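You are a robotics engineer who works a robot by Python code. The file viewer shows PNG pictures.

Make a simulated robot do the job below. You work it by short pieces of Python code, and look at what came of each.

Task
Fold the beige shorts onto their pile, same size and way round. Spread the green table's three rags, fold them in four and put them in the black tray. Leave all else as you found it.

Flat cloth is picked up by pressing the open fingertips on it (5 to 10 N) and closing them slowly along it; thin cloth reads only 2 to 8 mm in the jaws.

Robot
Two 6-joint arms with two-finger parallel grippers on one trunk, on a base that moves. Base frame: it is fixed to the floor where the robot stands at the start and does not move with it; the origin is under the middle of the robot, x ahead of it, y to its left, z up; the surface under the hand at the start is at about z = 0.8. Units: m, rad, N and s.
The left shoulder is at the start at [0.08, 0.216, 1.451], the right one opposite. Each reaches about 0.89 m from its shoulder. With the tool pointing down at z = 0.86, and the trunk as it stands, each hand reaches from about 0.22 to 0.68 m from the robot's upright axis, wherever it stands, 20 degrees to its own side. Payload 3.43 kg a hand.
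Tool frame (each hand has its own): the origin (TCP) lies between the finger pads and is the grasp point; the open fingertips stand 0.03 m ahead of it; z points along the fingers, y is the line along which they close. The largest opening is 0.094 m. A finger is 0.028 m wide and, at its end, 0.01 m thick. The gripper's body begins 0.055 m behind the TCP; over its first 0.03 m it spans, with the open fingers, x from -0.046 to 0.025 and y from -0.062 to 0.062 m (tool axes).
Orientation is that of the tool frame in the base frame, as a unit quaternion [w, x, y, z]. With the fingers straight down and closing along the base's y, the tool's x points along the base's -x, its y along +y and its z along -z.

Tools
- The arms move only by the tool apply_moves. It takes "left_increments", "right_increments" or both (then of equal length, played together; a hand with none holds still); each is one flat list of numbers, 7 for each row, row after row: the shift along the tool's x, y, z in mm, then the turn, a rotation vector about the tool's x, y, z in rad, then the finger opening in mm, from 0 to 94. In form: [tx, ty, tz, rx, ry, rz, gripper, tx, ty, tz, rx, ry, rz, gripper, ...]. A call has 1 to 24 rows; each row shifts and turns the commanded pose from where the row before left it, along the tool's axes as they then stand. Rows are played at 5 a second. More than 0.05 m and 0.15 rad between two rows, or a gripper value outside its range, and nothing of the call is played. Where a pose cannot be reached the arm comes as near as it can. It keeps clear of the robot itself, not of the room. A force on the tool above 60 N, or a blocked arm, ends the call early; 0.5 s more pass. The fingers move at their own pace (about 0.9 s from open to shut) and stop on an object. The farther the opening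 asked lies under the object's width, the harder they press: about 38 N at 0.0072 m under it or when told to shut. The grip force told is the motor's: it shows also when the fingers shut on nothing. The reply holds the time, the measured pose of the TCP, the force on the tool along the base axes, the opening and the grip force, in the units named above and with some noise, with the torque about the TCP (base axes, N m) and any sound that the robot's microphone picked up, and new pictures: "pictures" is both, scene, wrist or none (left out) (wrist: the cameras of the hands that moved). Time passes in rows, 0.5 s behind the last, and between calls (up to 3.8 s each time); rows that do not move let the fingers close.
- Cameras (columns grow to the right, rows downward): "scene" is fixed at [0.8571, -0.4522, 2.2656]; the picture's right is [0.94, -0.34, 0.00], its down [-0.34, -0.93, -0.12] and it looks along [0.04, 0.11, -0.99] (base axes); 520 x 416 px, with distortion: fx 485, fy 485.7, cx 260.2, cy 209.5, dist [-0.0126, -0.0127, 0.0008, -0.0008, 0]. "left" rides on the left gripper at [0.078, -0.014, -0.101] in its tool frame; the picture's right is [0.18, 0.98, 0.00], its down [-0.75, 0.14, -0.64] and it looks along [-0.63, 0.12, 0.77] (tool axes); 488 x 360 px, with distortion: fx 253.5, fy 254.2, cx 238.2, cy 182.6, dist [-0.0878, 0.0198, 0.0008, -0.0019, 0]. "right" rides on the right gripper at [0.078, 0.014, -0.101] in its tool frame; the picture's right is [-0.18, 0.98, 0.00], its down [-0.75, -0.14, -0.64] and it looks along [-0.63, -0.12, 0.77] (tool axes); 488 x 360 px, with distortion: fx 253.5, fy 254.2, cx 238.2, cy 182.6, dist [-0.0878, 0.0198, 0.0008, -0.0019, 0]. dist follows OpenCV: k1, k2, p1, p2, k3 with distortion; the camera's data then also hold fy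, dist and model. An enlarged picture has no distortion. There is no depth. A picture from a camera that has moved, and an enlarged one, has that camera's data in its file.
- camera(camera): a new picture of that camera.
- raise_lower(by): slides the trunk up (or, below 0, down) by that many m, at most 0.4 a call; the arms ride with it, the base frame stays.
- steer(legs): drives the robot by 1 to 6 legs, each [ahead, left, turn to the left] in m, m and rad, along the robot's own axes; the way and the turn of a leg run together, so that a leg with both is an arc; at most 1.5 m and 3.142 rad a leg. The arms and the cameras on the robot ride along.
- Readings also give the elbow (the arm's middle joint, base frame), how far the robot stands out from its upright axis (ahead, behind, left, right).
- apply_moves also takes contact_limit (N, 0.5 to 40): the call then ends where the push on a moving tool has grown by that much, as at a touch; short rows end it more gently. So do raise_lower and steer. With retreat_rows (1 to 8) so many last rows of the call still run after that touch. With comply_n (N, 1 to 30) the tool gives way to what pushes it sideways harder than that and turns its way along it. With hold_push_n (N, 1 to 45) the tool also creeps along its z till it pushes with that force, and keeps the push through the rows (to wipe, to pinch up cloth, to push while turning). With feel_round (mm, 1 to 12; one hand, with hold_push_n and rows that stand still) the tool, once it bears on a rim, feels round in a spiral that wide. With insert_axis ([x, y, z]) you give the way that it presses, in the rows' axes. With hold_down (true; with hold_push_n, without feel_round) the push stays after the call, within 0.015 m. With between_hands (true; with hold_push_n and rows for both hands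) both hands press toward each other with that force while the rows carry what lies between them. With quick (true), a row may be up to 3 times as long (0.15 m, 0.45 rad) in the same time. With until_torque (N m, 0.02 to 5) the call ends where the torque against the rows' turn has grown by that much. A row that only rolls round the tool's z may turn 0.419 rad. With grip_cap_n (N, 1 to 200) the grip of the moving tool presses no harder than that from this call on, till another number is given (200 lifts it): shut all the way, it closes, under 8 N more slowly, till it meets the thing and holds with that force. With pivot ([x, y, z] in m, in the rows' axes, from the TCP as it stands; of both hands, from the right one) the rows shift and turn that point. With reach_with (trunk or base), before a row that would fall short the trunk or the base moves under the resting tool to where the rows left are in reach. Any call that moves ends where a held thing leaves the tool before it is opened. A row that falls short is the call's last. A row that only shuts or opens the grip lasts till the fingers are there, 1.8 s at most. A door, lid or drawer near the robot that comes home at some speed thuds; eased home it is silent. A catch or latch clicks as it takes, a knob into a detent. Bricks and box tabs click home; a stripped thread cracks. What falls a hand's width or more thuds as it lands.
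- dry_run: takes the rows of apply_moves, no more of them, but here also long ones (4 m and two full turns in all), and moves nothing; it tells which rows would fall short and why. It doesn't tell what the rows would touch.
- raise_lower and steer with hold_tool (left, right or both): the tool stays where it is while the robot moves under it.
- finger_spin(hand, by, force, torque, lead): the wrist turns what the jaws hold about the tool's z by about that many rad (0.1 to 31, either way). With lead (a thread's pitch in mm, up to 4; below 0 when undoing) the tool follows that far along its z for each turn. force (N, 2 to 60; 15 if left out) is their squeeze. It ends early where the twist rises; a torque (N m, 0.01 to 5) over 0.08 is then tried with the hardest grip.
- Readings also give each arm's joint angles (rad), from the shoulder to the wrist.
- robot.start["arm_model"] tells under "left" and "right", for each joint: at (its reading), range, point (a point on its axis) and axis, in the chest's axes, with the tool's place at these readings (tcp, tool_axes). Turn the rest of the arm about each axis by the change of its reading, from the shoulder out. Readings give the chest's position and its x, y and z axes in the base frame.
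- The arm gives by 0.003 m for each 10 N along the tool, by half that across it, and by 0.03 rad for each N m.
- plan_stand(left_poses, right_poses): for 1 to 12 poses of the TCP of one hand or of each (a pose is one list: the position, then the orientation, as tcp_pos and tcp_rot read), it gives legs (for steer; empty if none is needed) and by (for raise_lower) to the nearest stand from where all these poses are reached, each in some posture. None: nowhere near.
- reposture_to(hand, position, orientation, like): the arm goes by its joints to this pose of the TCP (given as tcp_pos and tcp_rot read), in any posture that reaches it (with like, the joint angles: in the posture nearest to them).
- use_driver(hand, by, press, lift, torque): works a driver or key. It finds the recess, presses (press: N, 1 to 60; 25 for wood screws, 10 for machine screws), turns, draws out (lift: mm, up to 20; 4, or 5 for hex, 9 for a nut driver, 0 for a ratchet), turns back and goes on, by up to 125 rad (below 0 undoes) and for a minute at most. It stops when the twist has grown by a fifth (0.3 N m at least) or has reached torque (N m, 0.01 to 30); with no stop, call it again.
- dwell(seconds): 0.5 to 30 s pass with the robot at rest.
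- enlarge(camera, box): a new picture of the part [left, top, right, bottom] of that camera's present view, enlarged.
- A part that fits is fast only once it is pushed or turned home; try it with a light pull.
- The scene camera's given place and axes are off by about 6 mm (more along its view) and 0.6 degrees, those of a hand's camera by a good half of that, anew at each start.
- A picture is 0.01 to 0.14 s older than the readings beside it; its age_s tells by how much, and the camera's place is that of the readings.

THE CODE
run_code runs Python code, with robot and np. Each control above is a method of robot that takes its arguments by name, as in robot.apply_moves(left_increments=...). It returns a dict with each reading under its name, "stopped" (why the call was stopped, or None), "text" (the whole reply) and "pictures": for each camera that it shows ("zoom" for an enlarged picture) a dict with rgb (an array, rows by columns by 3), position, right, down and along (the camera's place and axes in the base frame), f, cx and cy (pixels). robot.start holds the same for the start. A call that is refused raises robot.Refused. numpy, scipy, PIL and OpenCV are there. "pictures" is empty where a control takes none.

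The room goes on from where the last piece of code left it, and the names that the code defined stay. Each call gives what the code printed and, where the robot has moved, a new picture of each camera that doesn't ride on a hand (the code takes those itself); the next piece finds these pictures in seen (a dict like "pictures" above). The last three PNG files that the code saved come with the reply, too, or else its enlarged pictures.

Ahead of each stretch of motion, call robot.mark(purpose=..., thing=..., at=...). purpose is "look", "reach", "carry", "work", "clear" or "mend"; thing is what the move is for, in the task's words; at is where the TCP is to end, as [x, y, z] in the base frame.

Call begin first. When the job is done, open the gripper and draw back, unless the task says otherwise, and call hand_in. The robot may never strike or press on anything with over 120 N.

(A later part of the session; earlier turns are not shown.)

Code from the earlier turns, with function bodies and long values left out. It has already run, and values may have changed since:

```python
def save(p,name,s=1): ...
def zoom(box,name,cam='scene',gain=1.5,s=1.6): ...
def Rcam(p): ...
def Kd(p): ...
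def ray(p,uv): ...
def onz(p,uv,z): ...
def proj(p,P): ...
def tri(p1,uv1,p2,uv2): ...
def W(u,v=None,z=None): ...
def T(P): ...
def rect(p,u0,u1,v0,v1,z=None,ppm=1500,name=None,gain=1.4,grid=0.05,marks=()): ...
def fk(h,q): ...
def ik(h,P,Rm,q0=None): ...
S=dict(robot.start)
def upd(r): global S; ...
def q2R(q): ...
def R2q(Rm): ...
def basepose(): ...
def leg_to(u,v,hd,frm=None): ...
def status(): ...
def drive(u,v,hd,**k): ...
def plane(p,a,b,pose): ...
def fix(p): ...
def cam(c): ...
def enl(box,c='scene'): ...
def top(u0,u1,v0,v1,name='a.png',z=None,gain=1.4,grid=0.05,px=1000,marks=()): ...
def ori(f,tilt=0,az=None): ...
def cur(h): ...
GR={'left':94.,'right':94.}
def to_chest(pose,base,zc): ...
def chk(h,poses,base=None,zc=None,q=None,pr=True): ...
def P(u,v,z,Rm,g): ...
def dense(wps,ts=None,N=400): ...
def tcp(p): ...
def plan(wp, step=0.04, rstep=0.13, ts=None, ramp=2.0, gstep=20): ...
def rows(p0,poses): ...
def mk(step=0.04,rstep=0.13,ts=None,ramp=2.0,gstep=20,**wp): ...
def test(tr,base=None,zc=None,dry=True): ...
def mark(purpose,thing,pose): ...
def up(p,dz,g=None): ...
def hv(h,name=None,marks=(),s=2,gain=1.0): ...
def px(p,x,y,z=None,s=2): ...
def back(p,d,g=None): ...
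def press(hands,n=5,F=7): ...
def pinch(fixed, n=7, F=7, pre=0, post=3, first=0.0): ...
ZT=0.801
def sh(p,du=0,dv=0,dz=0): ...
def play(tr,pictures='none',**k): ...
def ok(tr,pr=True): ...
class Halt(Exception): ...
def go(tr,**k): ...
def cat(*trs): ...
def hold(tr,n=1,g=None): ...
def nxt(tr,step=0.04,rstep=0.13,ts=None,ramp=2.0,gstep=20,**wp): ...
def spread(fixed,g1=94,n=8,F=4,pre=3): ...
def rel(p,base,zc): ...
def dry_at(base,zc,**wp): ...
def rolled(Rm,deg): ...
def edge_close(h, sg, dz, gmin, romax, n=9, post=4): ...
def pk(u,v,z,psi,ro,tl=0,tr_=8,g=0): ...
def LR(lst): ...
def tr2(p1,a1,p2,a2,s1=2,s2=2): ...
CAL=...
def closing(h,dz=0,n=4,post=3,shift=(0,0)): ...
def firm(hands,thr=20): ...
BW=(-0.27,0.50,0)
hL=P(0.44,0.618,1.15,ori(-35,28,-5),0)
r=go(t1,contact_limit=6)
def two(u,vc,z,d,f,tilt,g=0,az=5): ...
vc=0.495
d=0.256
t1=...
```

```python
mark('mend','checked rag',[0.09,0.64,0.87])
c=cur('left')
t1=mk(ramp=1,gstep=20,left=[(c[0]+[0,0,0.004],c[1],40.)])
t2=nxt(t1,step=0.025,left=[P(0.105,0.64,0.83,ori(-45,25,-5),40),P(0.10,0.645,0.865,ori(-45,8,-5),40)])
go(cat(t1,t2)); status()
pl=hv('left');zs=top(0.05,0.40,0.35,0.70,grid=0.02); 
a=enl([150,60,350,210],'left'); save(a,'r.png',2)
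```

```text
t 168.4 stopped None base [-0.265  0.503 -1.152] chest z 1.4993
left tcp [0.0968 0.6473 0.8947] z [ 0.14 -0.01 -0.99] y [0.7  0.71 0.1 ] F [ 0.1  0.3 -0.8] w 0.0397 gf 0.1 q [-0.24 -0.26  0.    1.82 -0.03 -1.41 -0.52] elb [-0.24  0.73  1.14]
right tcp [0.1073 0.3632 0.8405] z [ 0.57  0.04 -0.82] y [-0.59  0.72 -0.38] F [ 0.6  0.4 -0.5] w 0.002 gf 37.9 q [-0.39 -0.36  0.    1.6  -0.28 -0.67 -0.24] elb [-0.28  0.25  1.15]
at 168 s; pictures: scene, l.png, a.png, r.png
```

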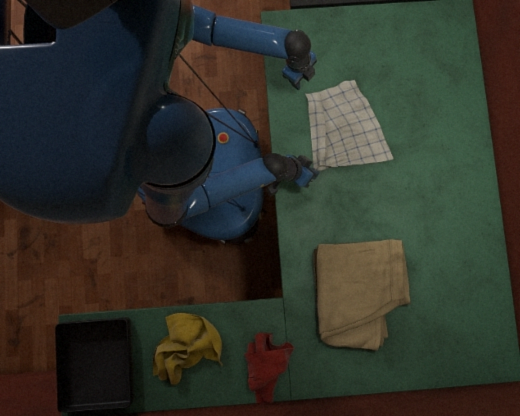

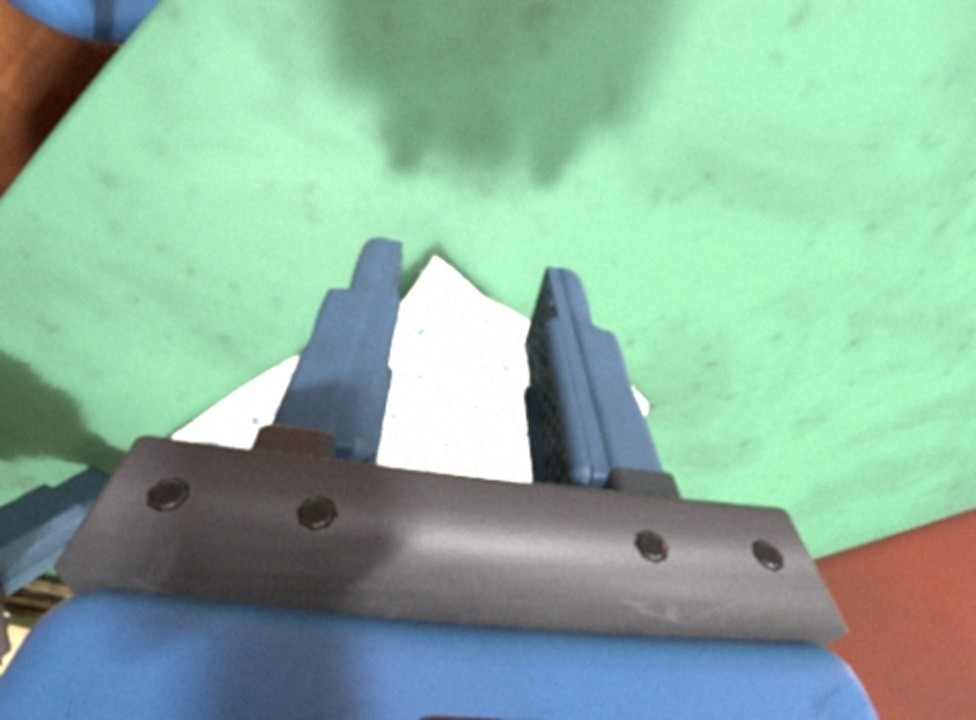

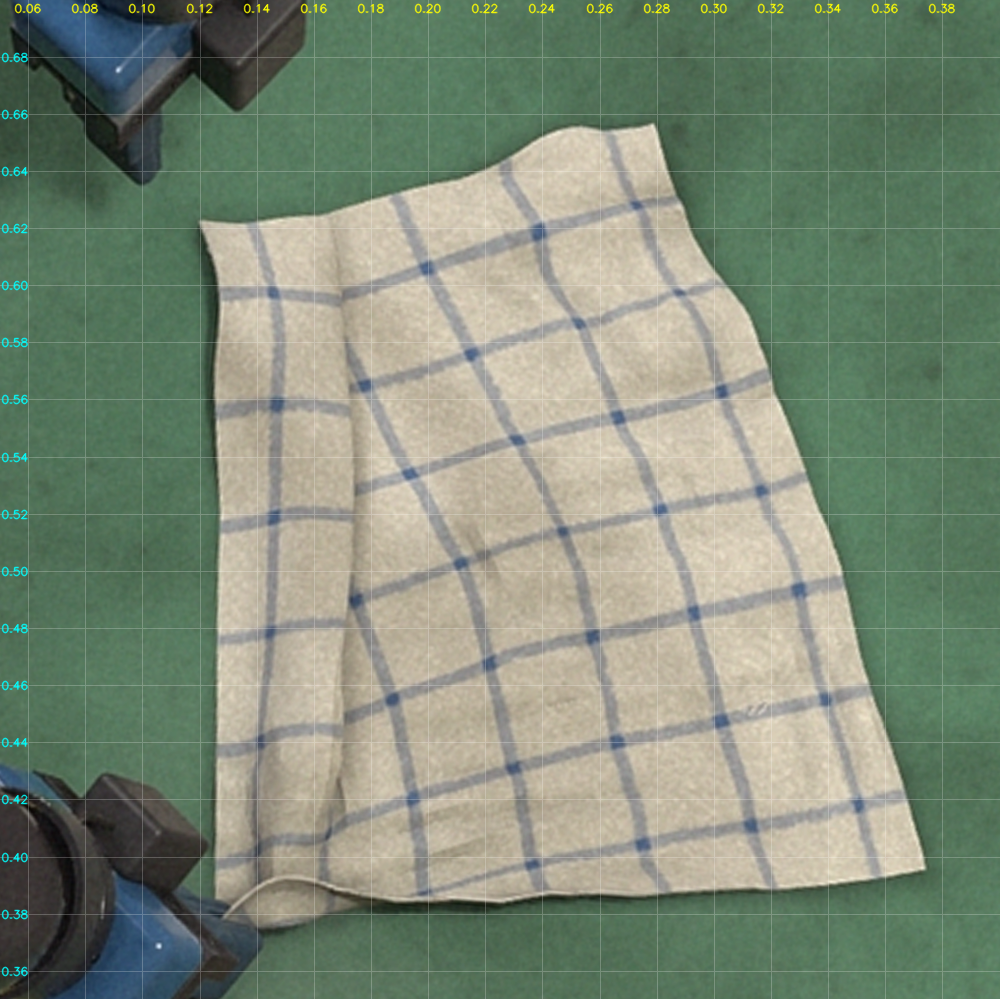

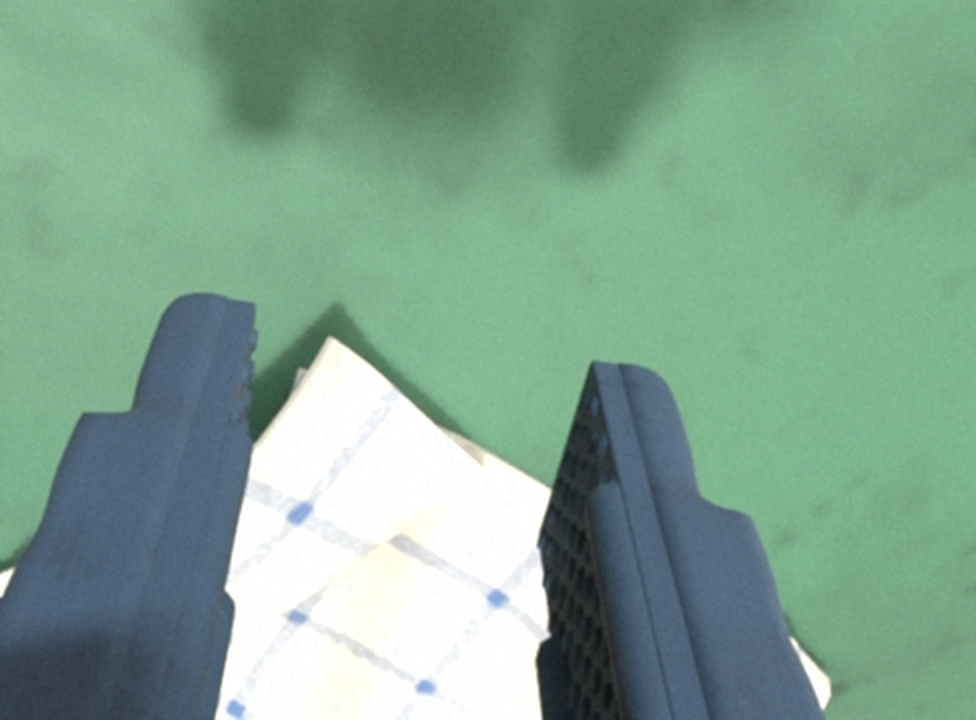

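```python
def inv(u,v,p,z=None):  # rectified reading -> ray pixel of that picture
    return proj(p,W(u,v,ZT if z is None else z))[0]
for nm,uv,pp in [('A',(0.1203,0.6225),(331,337)),('x',(0.1458,0.5975),(300,513)),('x body',(0.1998,0.606),(497,597)),('x body2',(0.1777,0.565),(297,617))]:
    X,e=tri(zs,inv(*uv,zs),a,((pp[0]+.5)/2-.5,(pp[1]+.5)/2-.5)); print(nm,T(X).round(4),round(e,4),px(a,*pp,0.802))
print(px(a,301,368,0.804),px(a,483,463,0.808))
```

```text
A [0.1188 0.6203 0.8059] 0.0021 [0.1199 0.6183 0.802 ]
x [0.1435 0.5931 0.8133] 0.0012 [0.1512 0.5863 0.802 ]
x body [0.1996 0.6057 0.8021] 0.0002 [0.1996 0.6056 0.802 ]
x body2 [0.1775 0.5649 0.8013] 0.0006 [0.1765 0.5653 0.802 ]
[0.1209 0.6105 0.804 ] [0.1582 0.6268 0.808 ]
at 168 s; pictures: none, as the robot has not moved
```

```python
R0=ori(-76); yv=R0[:,1].copy(); print(yv)
s0=P(0.161,0.599,0.8065,rolled(R0,3.6),38)
mark('mend','checked rag',[0.08,0.58,0.835])
go(mk(step=0.025,left=[sh(s0,-0.01,0.006,0.035),s0]))
press(['left'],3,F=4); c=cur('left'); print(c[0],S['left_ft_force'])
E=c[0]+c[1][:,1]*0.019; ps=[]
for g,dl,ex in [(45,2.4,0),(52,1.6,0),(60,0,0),(68,-0.5,0),(77,-0.7,0),(86,-0.7,0),(94,-0.7,0),(94,-1.2,9),(94,-1.5,18),(94,-1.5,27),(94,-1.5,34)]:
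    Rm=rolled(R0,np.degrees(np.arcsin(dl/g))); e=E+[0,0,max(0,-dl)/1000]-yv*ex/1000
    ps.append((e-Rm[:,1]*g/2000,Rm,float(g)))
go({'left':ps},hold_push_n=4); status()
pl=hv('left');zs=top(-0.02,0.42,0.30,0.74,grid=0.02); 
```

```text
[0.97029573 0.2419219  0.        ]
  >> ['left_mean force: [-0.7, 1.22, 1.32]', 'right_mean force: [0.74, 0.19, -0.55]']
[0.16054698 0.59859023 0.80346914] [-0.8, 1.5, 3.0]
t 174.4 stopped None base [-0.265  0.503 -1.152] chest z 1.4993
left tcp [0.1001 0.5832 0.8328] z [ 0.01  0.   -1.  ] y [0.97 0.24 0.01] F [1.6 1.  4.8] w 0.0934 gf 0.0 q [-0.42 -0.09  0.    1.46 -0.   -1.37 -0.88] elb [-0.18  0.71  1.14]
right tcp [0.107  0.3631 0.8406] z [ 0.57  0.04 -0.82] y [-0.59  0.72 -0.38] F [ 0.6  0.3 -0.5] w 0.002 gf 37.9 q [-0.39 -0.36  0.    1.6  -0.28 -0.67 -0.24] elb [-0.28  0.25  1.15]
at 174 s; pictures: scene, l.png, a.png
```

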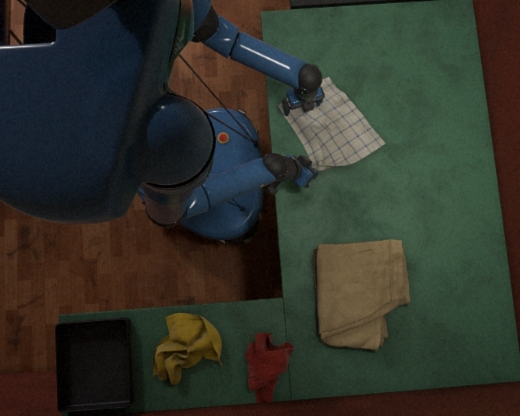

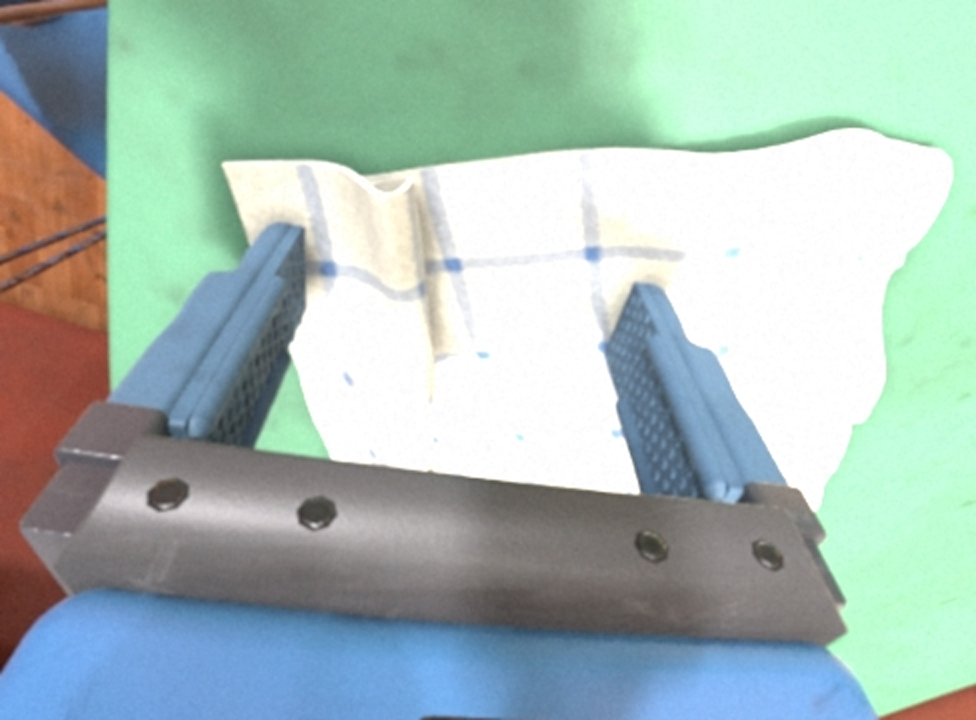

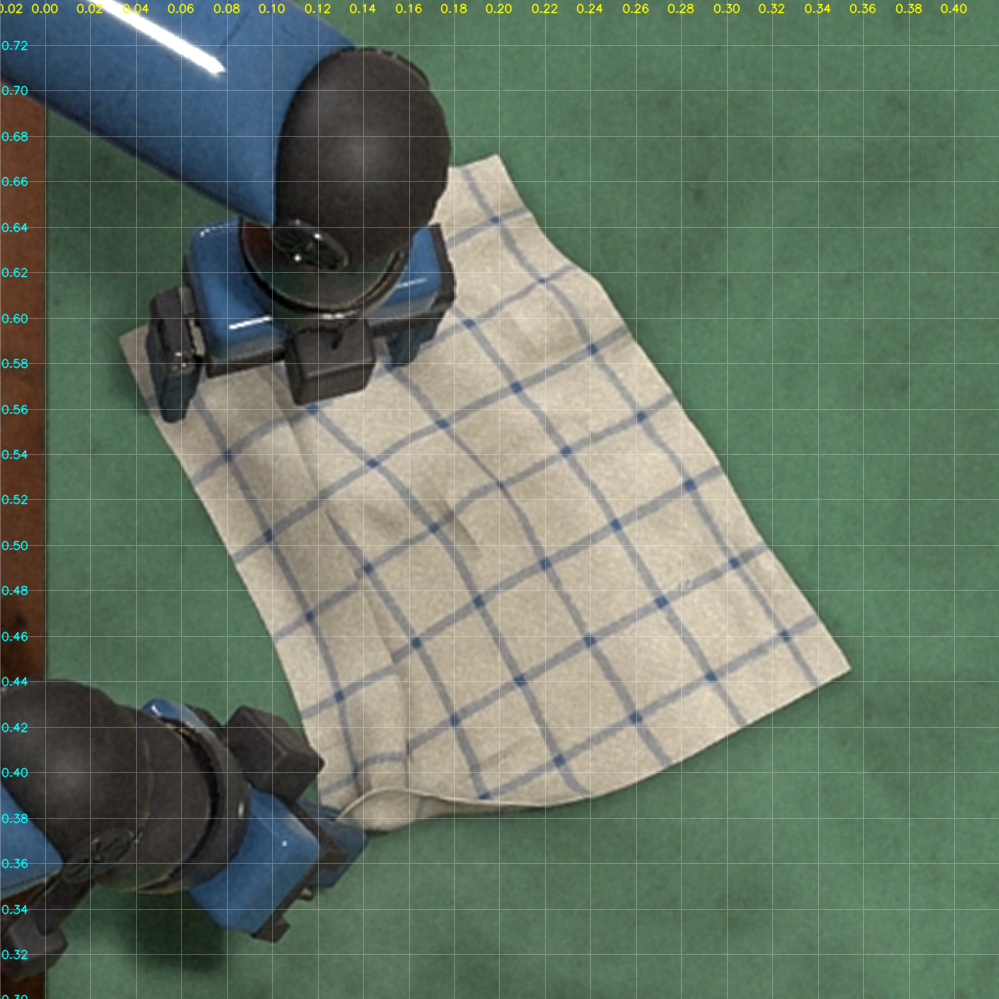

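```python
c=cur('left'); E=c[0]-c[1][:,1]*0.047; R0=ori(-68); yv=R0[:,1].copy(); E[2]=0.8065
s0=(E+yv*0.022,R0,44.)
go(mk(step=0.012,gstep=16,left=[(c[0]+[0,0,0.004],c[1],94.),s0],ts=[0,1,5]))
spread({'left':-1},pre=4,n=6,F=8); status()
pl=hv('left');zs=top(-0.02,0.42,0.30,0.74,grid=0.02); 
```

```text
>> None []
t 178.2 stopped None base [-0.265  0.503 -1.152] chest z 1.4993
left tcp [0.0971 0.5893 0.8317] z [-0. -0. -1.] y [ 0.93  0.38 -0.  ] F [-1.8 -0.7  7.5] w 0.0934 gf 0.1 q [-0.4  -0.09  0.    1.47  0.   -1.37 -0.77] elb [-0.18  0.71  1.14]
right tcp [0.1066 0.363  0.8408] z [ 0.57  0.04 -0.82] y [-0.59  0.72 -0.38] F [ 0.7  0.7 -0.5] w 0.002 gf 38.1 q [-0.39 -0.36  0.    1.6  -0.28 -0.67 -0.24] elb [-0.28  0.25  1.15]
at 178 s; pictures: scene, l.png, a.png
```

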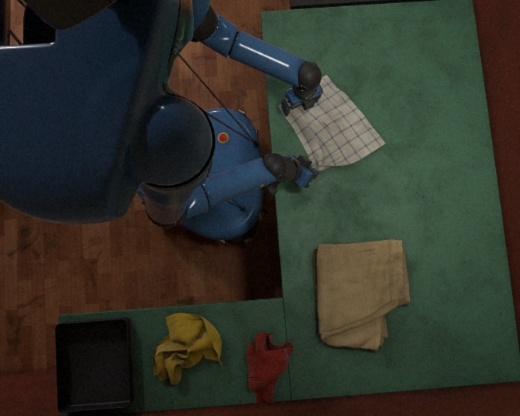

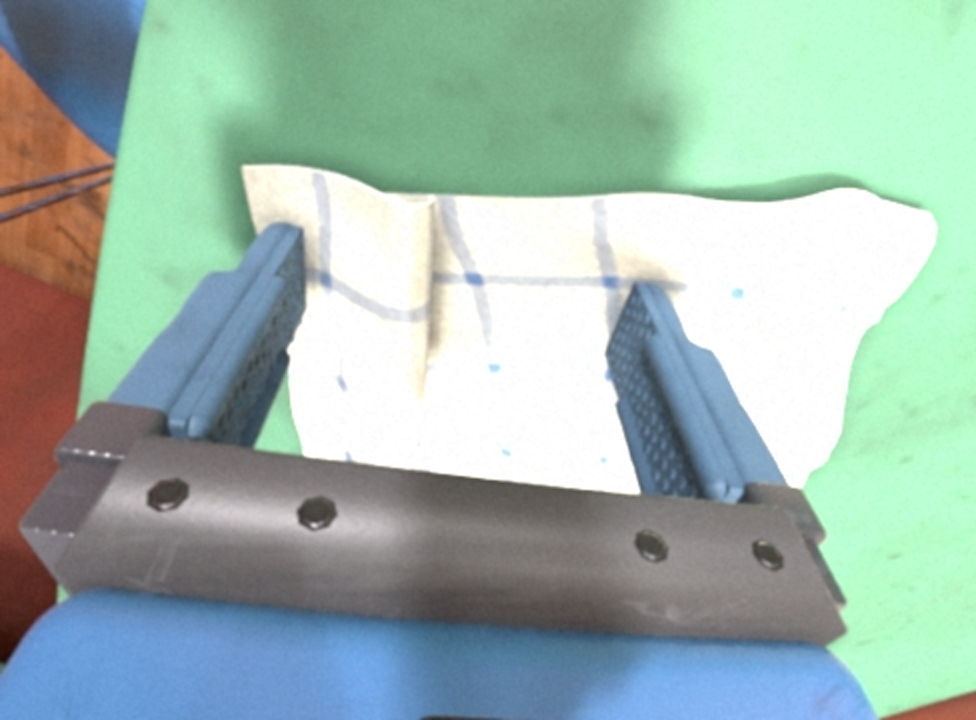

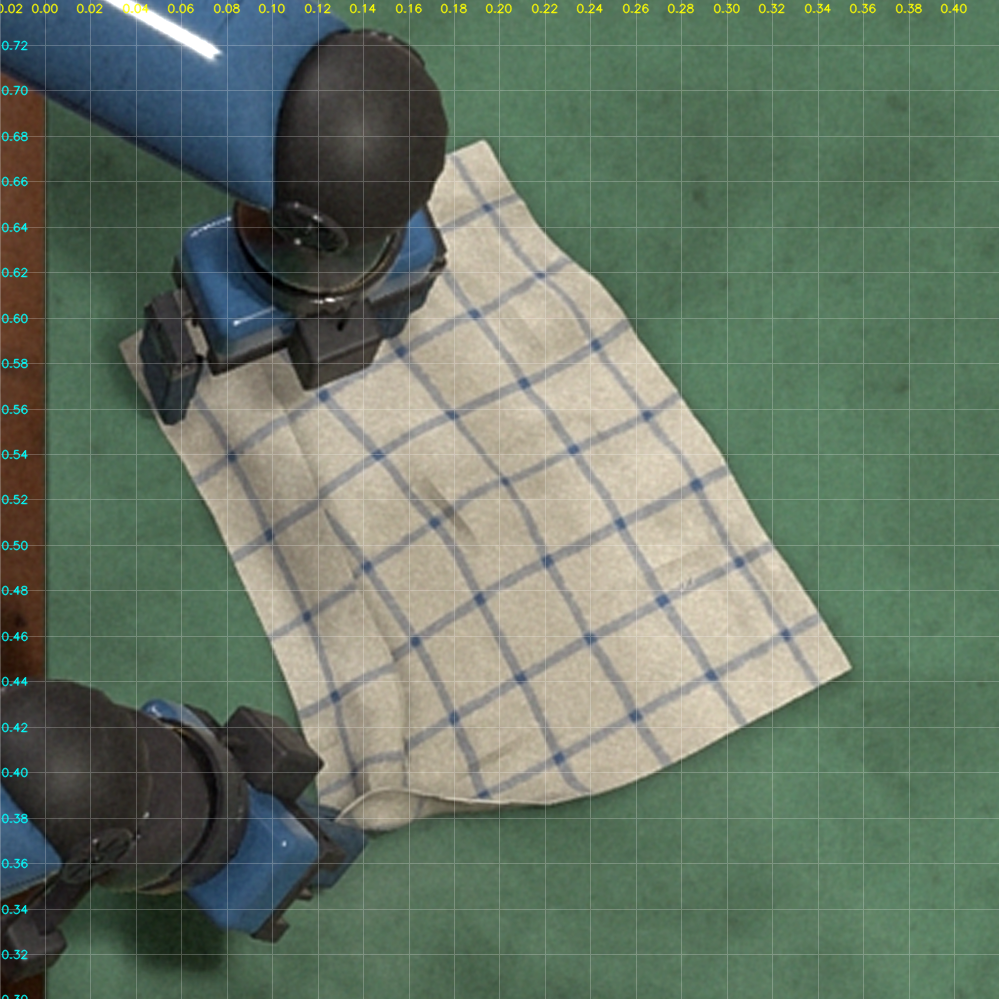

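```python
def corner(c,a,b):
    c=np.array(c,float); ea=np.array(a)-c; eb=np.array(b)-c; d=ea/np.linalg.norm(ea)+eb/np.linalg.norm(eb); return c,d/np.linalg.norm(d)
def radial(c,d,inward=False,tilt=10,bite=0.029,g=40,z=0.802):
    # fingers astride the corner's diagonal; the tool looks outward (camera over the cloth) unless inward
    f=np.degrees(np.arctan2(*(d if inward else -d)[::-1])); p=c+d*(bite-0.014)
    return P(p[0],p[1],z+0.014*np.sin(np.radians(abs(tilt))),ori(f,tilt),g)
cC,dC=corner((0.354,0.4455),(0.31,0.51),(0.275,0.403)); cD,dD=corner((0.194,0.678),(0.235,0.625),(0.12,0.64))
gC=radial(cC,dC); gD=radial(cD,dD); print(gC[0],gD[0],dC,dD)
mark('reach','checked rag',gC)
cl,cr=cur('left'),cur('right')
t0=mk(ramp=1,left=[up(cl,0.012)],right=[(cr[0]+[0,0,0.004],cr[1],40.)])
t1=nxt(t0,left=[P(0.11,0.61,0.86,ori(-45),80),up(gD,0.12)],right=[P(0.11,0.355,0.87,ori(40,25,5),40),up(gC,0.12)],ts=[0,1,5],rstep=0.14)
go(cat(t0,t1)); r=upd(robot.raise_lower(by=-0.07)); status()
pl=hv('left',marks=[[*cD,0.802]]);pr=hv('right',marks=[[*cC,0.802]]);zs=top(-0.02,0.42,0.30,0.74,grid=0.02); 
```

```text
[0.33942739 0.44905514 0.80443107] [0.19074141 0.66335822 0.80443107] [-0.97150732  0.23700955] [-0.2172395  -0.97611833]
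t 185.3 stopped None base [-0.265  0.503 -1.152] chest z 1.43
left tcp [0.1897 0.6586 0.8816] z [ 0.04  0.17 -0.98] y [-0.98  0.22 -0.  ] F [0.1 1.2 1.2] w 0.0415 gf 0.1 q [-0.23  0.05  0.    1.68 -0.18 -1.73  1.57] elb [-0.13  0.7   1.07]
right tcp [0.3363 0.4503 0.8836] z [ 0.17 -0.04 -0.98] y [0.24 0.97 0.  ] F [ 2.1  1.  -0.2] w 0.04 gf 0.0 q [-0.36  0.49  0.    1.06 -0.09 -1.41  0.59] elb [0.   0.35 1.13]
at 185 s; pictures: scene, l.png, r.png, a.png
```

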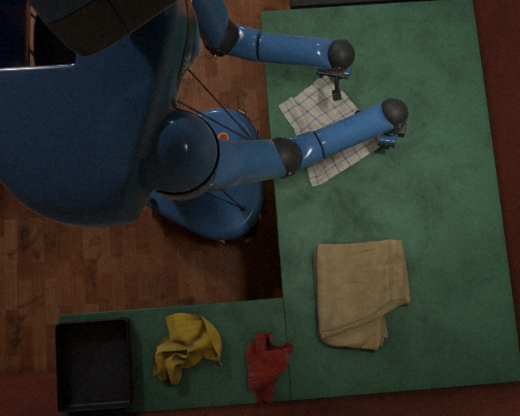

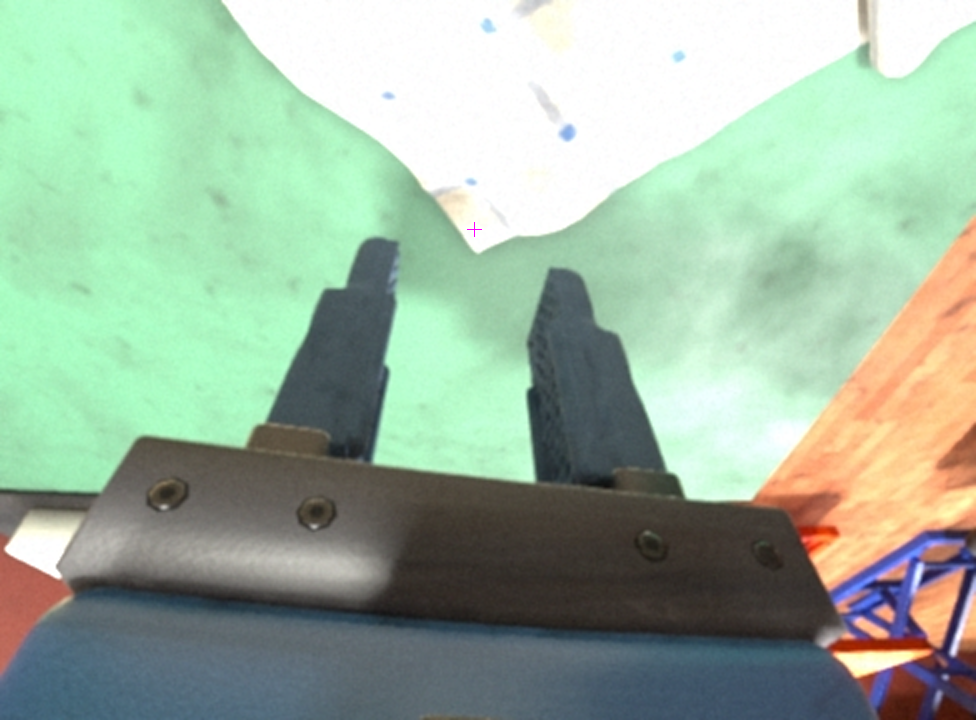

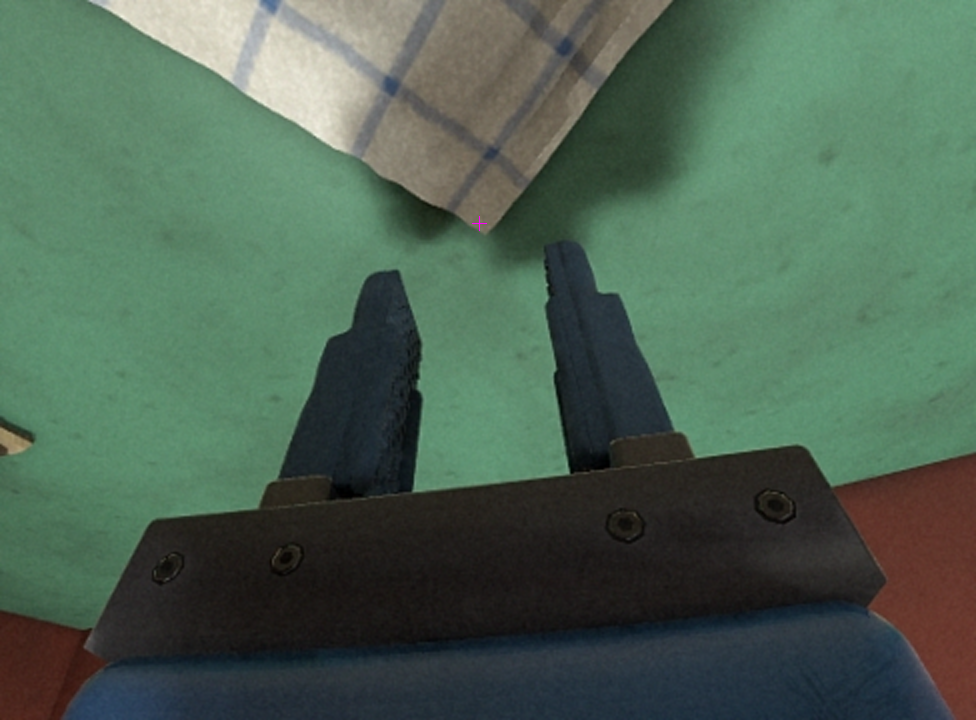

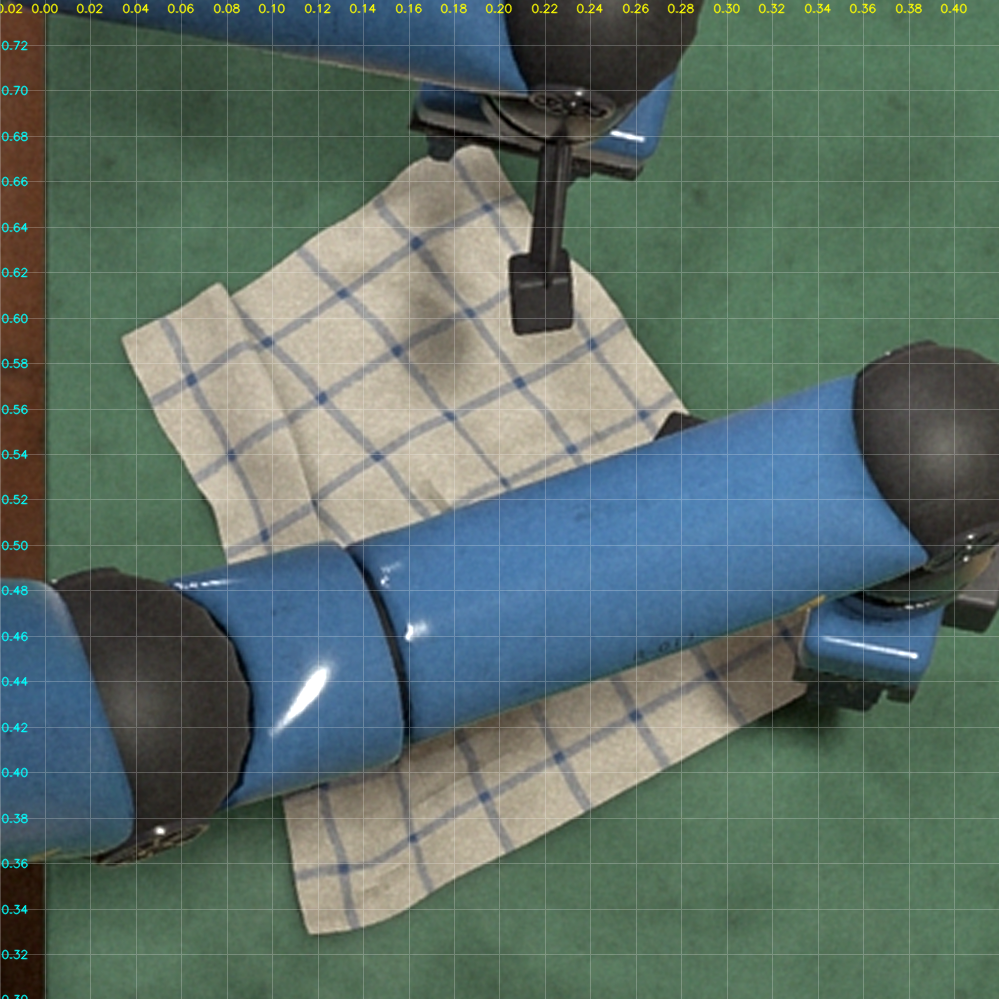

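```python
print(px(pr,487,233,0.802),px(pr,492,153,0.802),px(pl,477,252,0.802),px(pl,477,252,0.815))
X,e=tri(zs,inv(0.1945,0.6485,zs),pl,((471+.5)/2-.5,(182+.5)/2-.5)); print(T(X),e)
print(px(pl,471,182,0.802),px(pl,567,132,0.802),px(pl,489,25,0.802))
CAL+=[(zs,(inv(0.354,0.4455,zs)+.5)*2-.5,px(pr,487,233,0.802).tolist())]
def pinch2(hands,n=5,F=9,pre=3):
    kw={}
    for h in hands:
        g0=GR[h]; rw=[0,0,0,0,0,0,g0]*pre
        for g in np.linspace(g0,14,n)[1:]: rw+=[0,0,0,0,0,0,float(g)]
        rw+=[0,0,0,0,0,0,0]*3; kw[h+'_increments']=rw; GR[h]=0.
    r=upd(robot.apply_moves(**kw,hold_push_n=F,pictures='none'))
    print('  >>',r['stopped'],{h:(S[h+'_gripper_width'],S[h+'_finger_force'],cur(h)[0].round(4).tolist(),S[h+'_ft_force']) for h in hands},S['time_s']); return r
def firm(hands,thr=9):
    w=[h for h in hands if S[h+'_finger_force']<thr]
    if w:
        upd(robot.apply_moves(**{h+'_increments':[0,0,0,0,0,0,S[h+'_gripper_width']*1000+3.5, 0,0,0,0,0,0,0, 0,0,0,0,0,0,0] for h in w},pictures='none'))
        print('firm',{h:(S[h+'_gripper_width'],S[h+'_finger_force']) for h in hands},S['time_s'])
gC=radial(px(pr,487,233,0.802)[:2],dC,bite=0.03); gD=radial(px(pl,477,252,0.812)[:2],dD,bite=0.03)
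go(mk(step=0.022,left=[up(gD,0.002)],right=[up(gC,0.002)]))
mark('work','checked rag',gC)
pinch2(['left','right'],pre=4); firm(['left','right'])
pl=hv('left');pr=hv('right',gain=1.2)
```

```text
[0.3594 0.4464 0.802 ] [0.3296 0.4612 0.802 ] [0.1935 0.6887 0.802 ] [0.1927 0.6789 0.815 ]
[0.18993265 0.63642612 0.83729335] 0.004499221535106576
[0.1943 0.658  0.802 ] [0.1618 0.6403 0.802 ] [0.1866 0.608  0.802 ]
  >> None {'left': (0.0, 29.6, [0.1891, 0.666, 0.8038], [-1.3, -0.6, 8.2]), 'right': (0.002, 38.3, [0.3453, 0.4513, 0.8038], [0.1, 1.2, 8.9])} 191.6
at 192 s; pictures: scene, l.png, r.png
```

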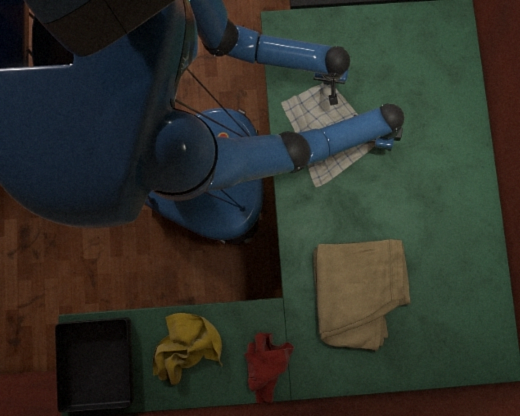

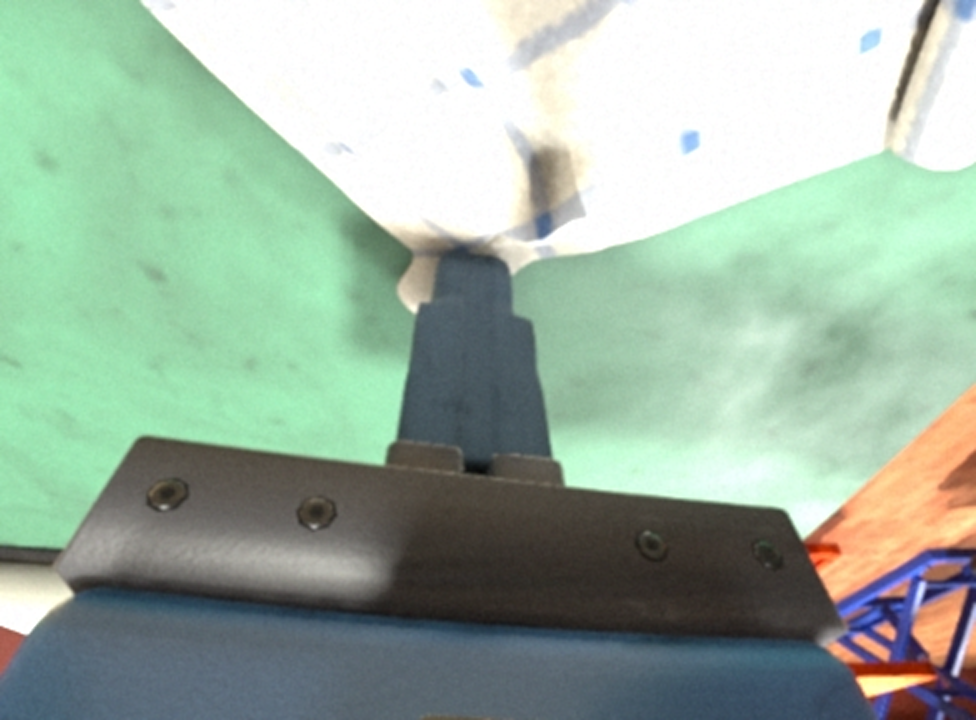

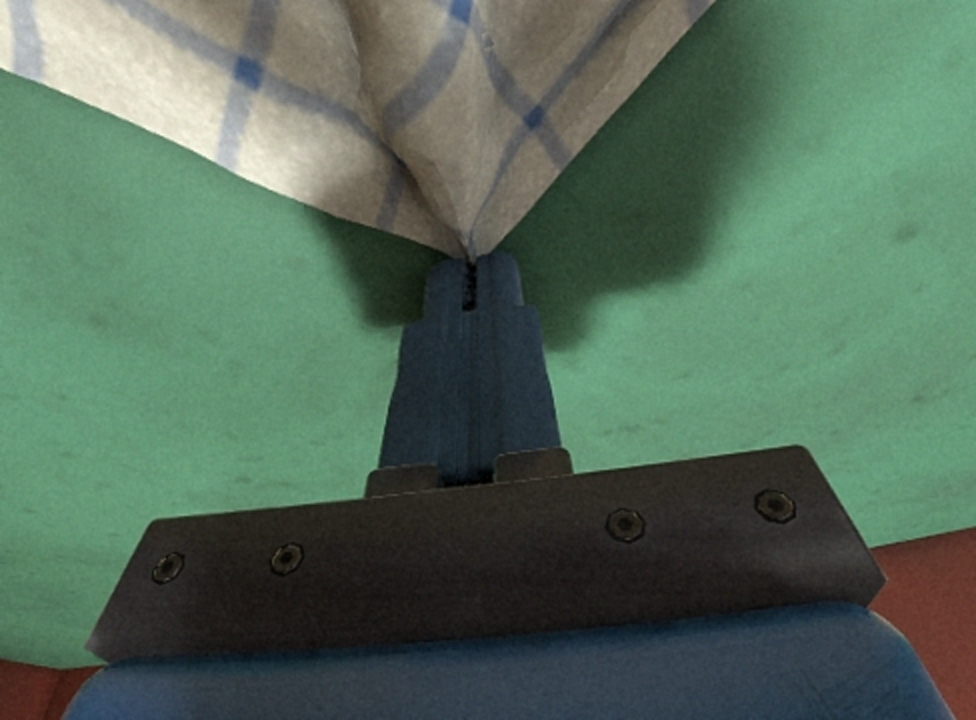

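```python
mark('mend','checked rag',gD)
go(mk(step=0.015,left=[up(cur('left'),0.012),up(gD,0.035,44)])); status()
pl=hv('left'); a=enl([150,40,350,190],'left'); save(a,'r.png',2); zs=top(0.0,0.32,0.50,0.76,grid=0.02); 
```

```text
t 193.6 stopped None base [-0.265  0.503 -1.152] chest z 1.4301
left tcp [0.1893 0.6608 0.864 ] z [ 0.03  0.17 -0.98] y [-0.97  0.22  0.01] F [-0.7  1.   0.3] w 0.0444 gf 0.0 q [-0.22  0.06  0.    1.62 -0.18 -1.68  1.57] elb [-0.13  0.7   1.07]
right tcp [0.3408 0.4525 0.8334] z [ 0.16 -0.04 -0.99] y [ 0.23  0.97 -0.  ] F [-0.8  0.4  9.8] w 0.002 gf 37.5 q [-0.36  0.58  0.    0.75 -0.1  -1.19  0.61] elb [0.03 0.36 1.15]
at 194 s; pictures: scene, l.png, r.png, a.png
```

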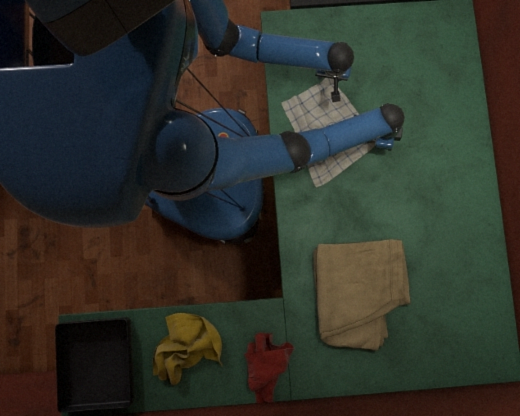

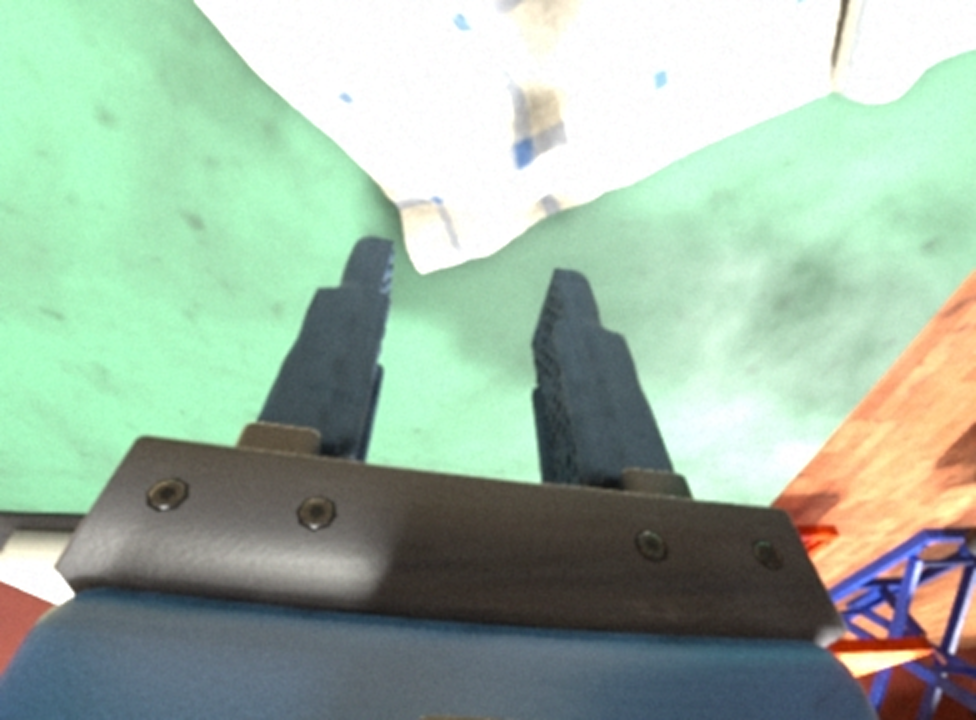

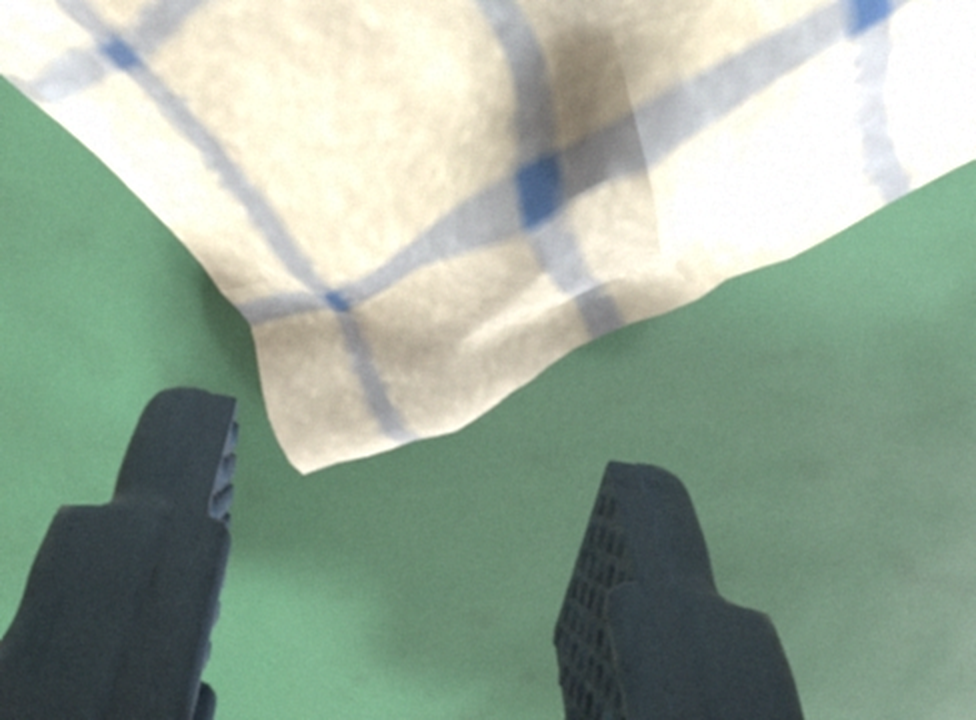

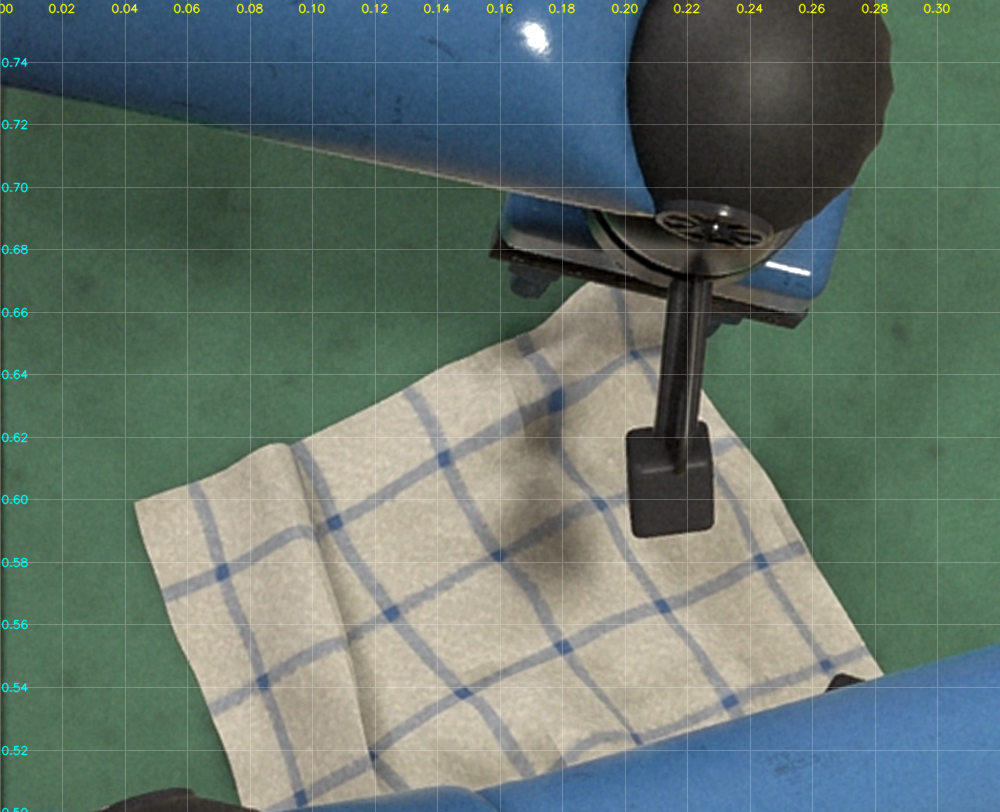

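```python
print(px(a,303,473,0.803),px(a,303,473,0.81),px(a,337,300,0.803),px(a,540,190,0.803),px(a,120,53,0.803),px(a,868,12,0.803),px(a,600,340,0.803),px(a,150,200,0.803))
cD,dD=corner(px(a,303,473,0.807)[:2],px(a,150,200,0.803)[:2],px(a,720,283,0.803)[:2]); print(cD,dD)
gD=radial(cD,dD,bite=0.036,g=46,tilt=8)
go(mk(step=0.018,left=[up(gD,0.002)]))
press(['left'],3,F=9); pl=hv('left'); print(cur('left'))
```

```text
[0.2122 0.6861 0.803 ] [0.2108 0.6803 0.81  ] [0.2035 0.6554 0.803 ] [0.1757 0.6404 0.803 ] [0.226  0.6221 0.803 ] [0.139  0.6205 0.803 ] [0.1665 0.6628 0.803 ] [0.2266 0.6402 0.803 ]
[0.2114 0.6828] [-0.38347648 -0.92355064]
  >> ['left_mean force: [0.37, -0.22, 5.26]', 'right_mean force: [0.32, 0.6, 8.81]']
(array([0.20295248, 0.66248687, 0.8032885 ]), array([[-0.37150255, -0.92680072,  0.05501155],
       [-0.918072  ,  0.37553859,  0.1269432 ],
       [-0.13831001, -0.00334484, -0.99038334]]), 46.0)
at 196 s; pictures: scene, l.png
```

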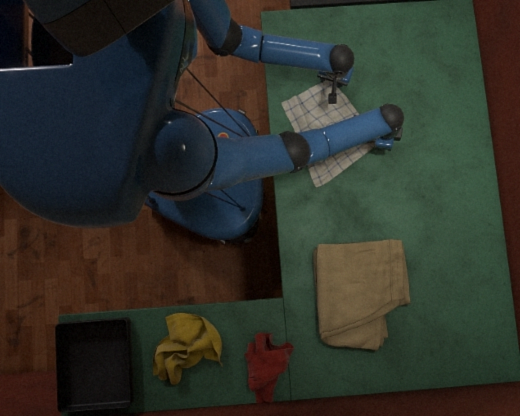

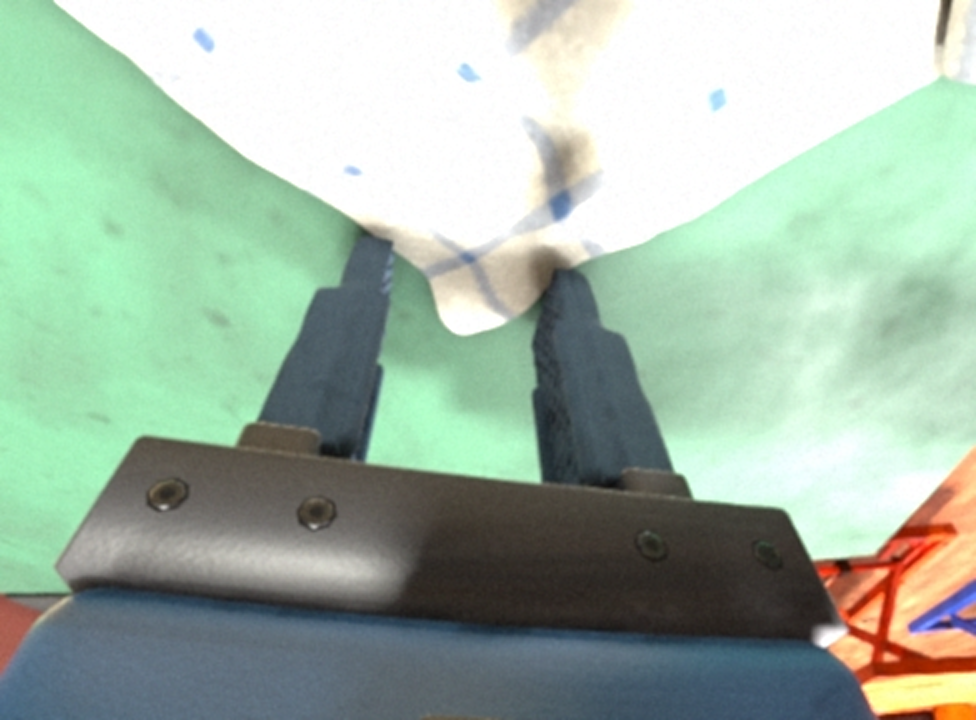

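```python
c=cur('left'); x=c[1][:,0].copy(); x[2]=0; y=c[1][:,1]
go({'left':[(c[0]+[0,0,0.005],c[1],46.),(c[0]+x*0.010+y*0.001+[0,0,0.005],c[1],46.),(c[0]+x*0.010+y*0.001+[0,0,0.002],c[1],46.)]})
pinch2(['left'],pre=4,n=6); firm(['left'])
pl=hv('left')
```

```text
>> None {'left': (0.0032, 4.3, [0.1996, 0.6531, 0.8034], [0.8, 0.1, 8.0])} 204.9
firm {'left': (0.0023, 37.7)} 207.3
at 207 s; pictures: scene, l.png
```

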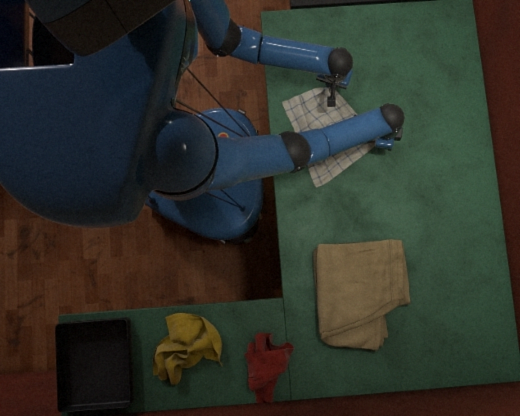

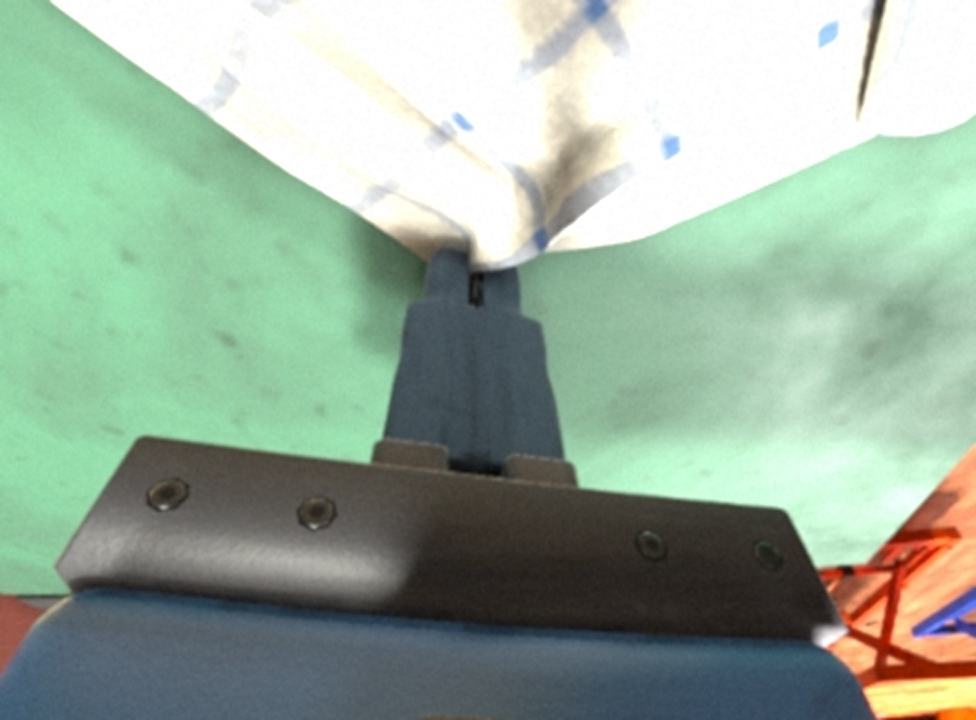

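```python
def duo(u,v,z,psi,d,f,tilt,g=0):
    # two hands d apart, line direction psi (right to left), tools yawed by +-f, leaning square to the line
    e=np.array([np.cos(np.radians(psi)),np.sin(np.radians(psi))])*d/2; h=psi-90
    return (P(u+e[0],v+e[1],z,ori(h+f,tilt,h),g),P(u-e[0],v-e[1],z,ori(h-f,tilt,h),g))
mark('work','checked rag',[0.43,0.62,1.11])
cl,cr=cur('left'),cur('right')
t1=mk(step=0.03,**LR([(up(cl,0.03),up(cr,0.03)),duo(0.29,0.535,0.93,117,0.247,52,14),duo(0.37,0.505,1.04,98,0.25,65,24),duo(0.44,0.495,1.09,90,0.252,72,28)]))
print(len(t1['left'])); go(t1); status()
pl=hv('left');pr=hv('right',gain=1.2); zs=top(0.2,0.68,0.25,0.78,z=1.05);
```

```text
15
t 210.8 stopped None base [-0.265  0.503 -1.152] chest z 1.43
left tcp [0.4292 0.6196 1.1102] z [ 0.46  0.   -0.89] y [-0.84  0.32 -0.44] F [-0.8 -1.9  0.3] w 0.0026 gf 38.5 q [-0.17  0.61  0.    1.53 -0.09 -1.66  1.4 ] elb [0.05 0.67 1.15]
right tcp [0.4251 0.368  1.1123] z [ 0.47  0.   -0.88] y [0.84 0.3  0.45] F [-1.4  5.2  0.8] w 0.002 gf 37.7 q [-0.18  0.61  0.    1.54 -0.08 -1.65  1.4 ] elb [0.04 0.32 1.15]
at 212 s; pictures: scene, l.png, r.png, a.png
```

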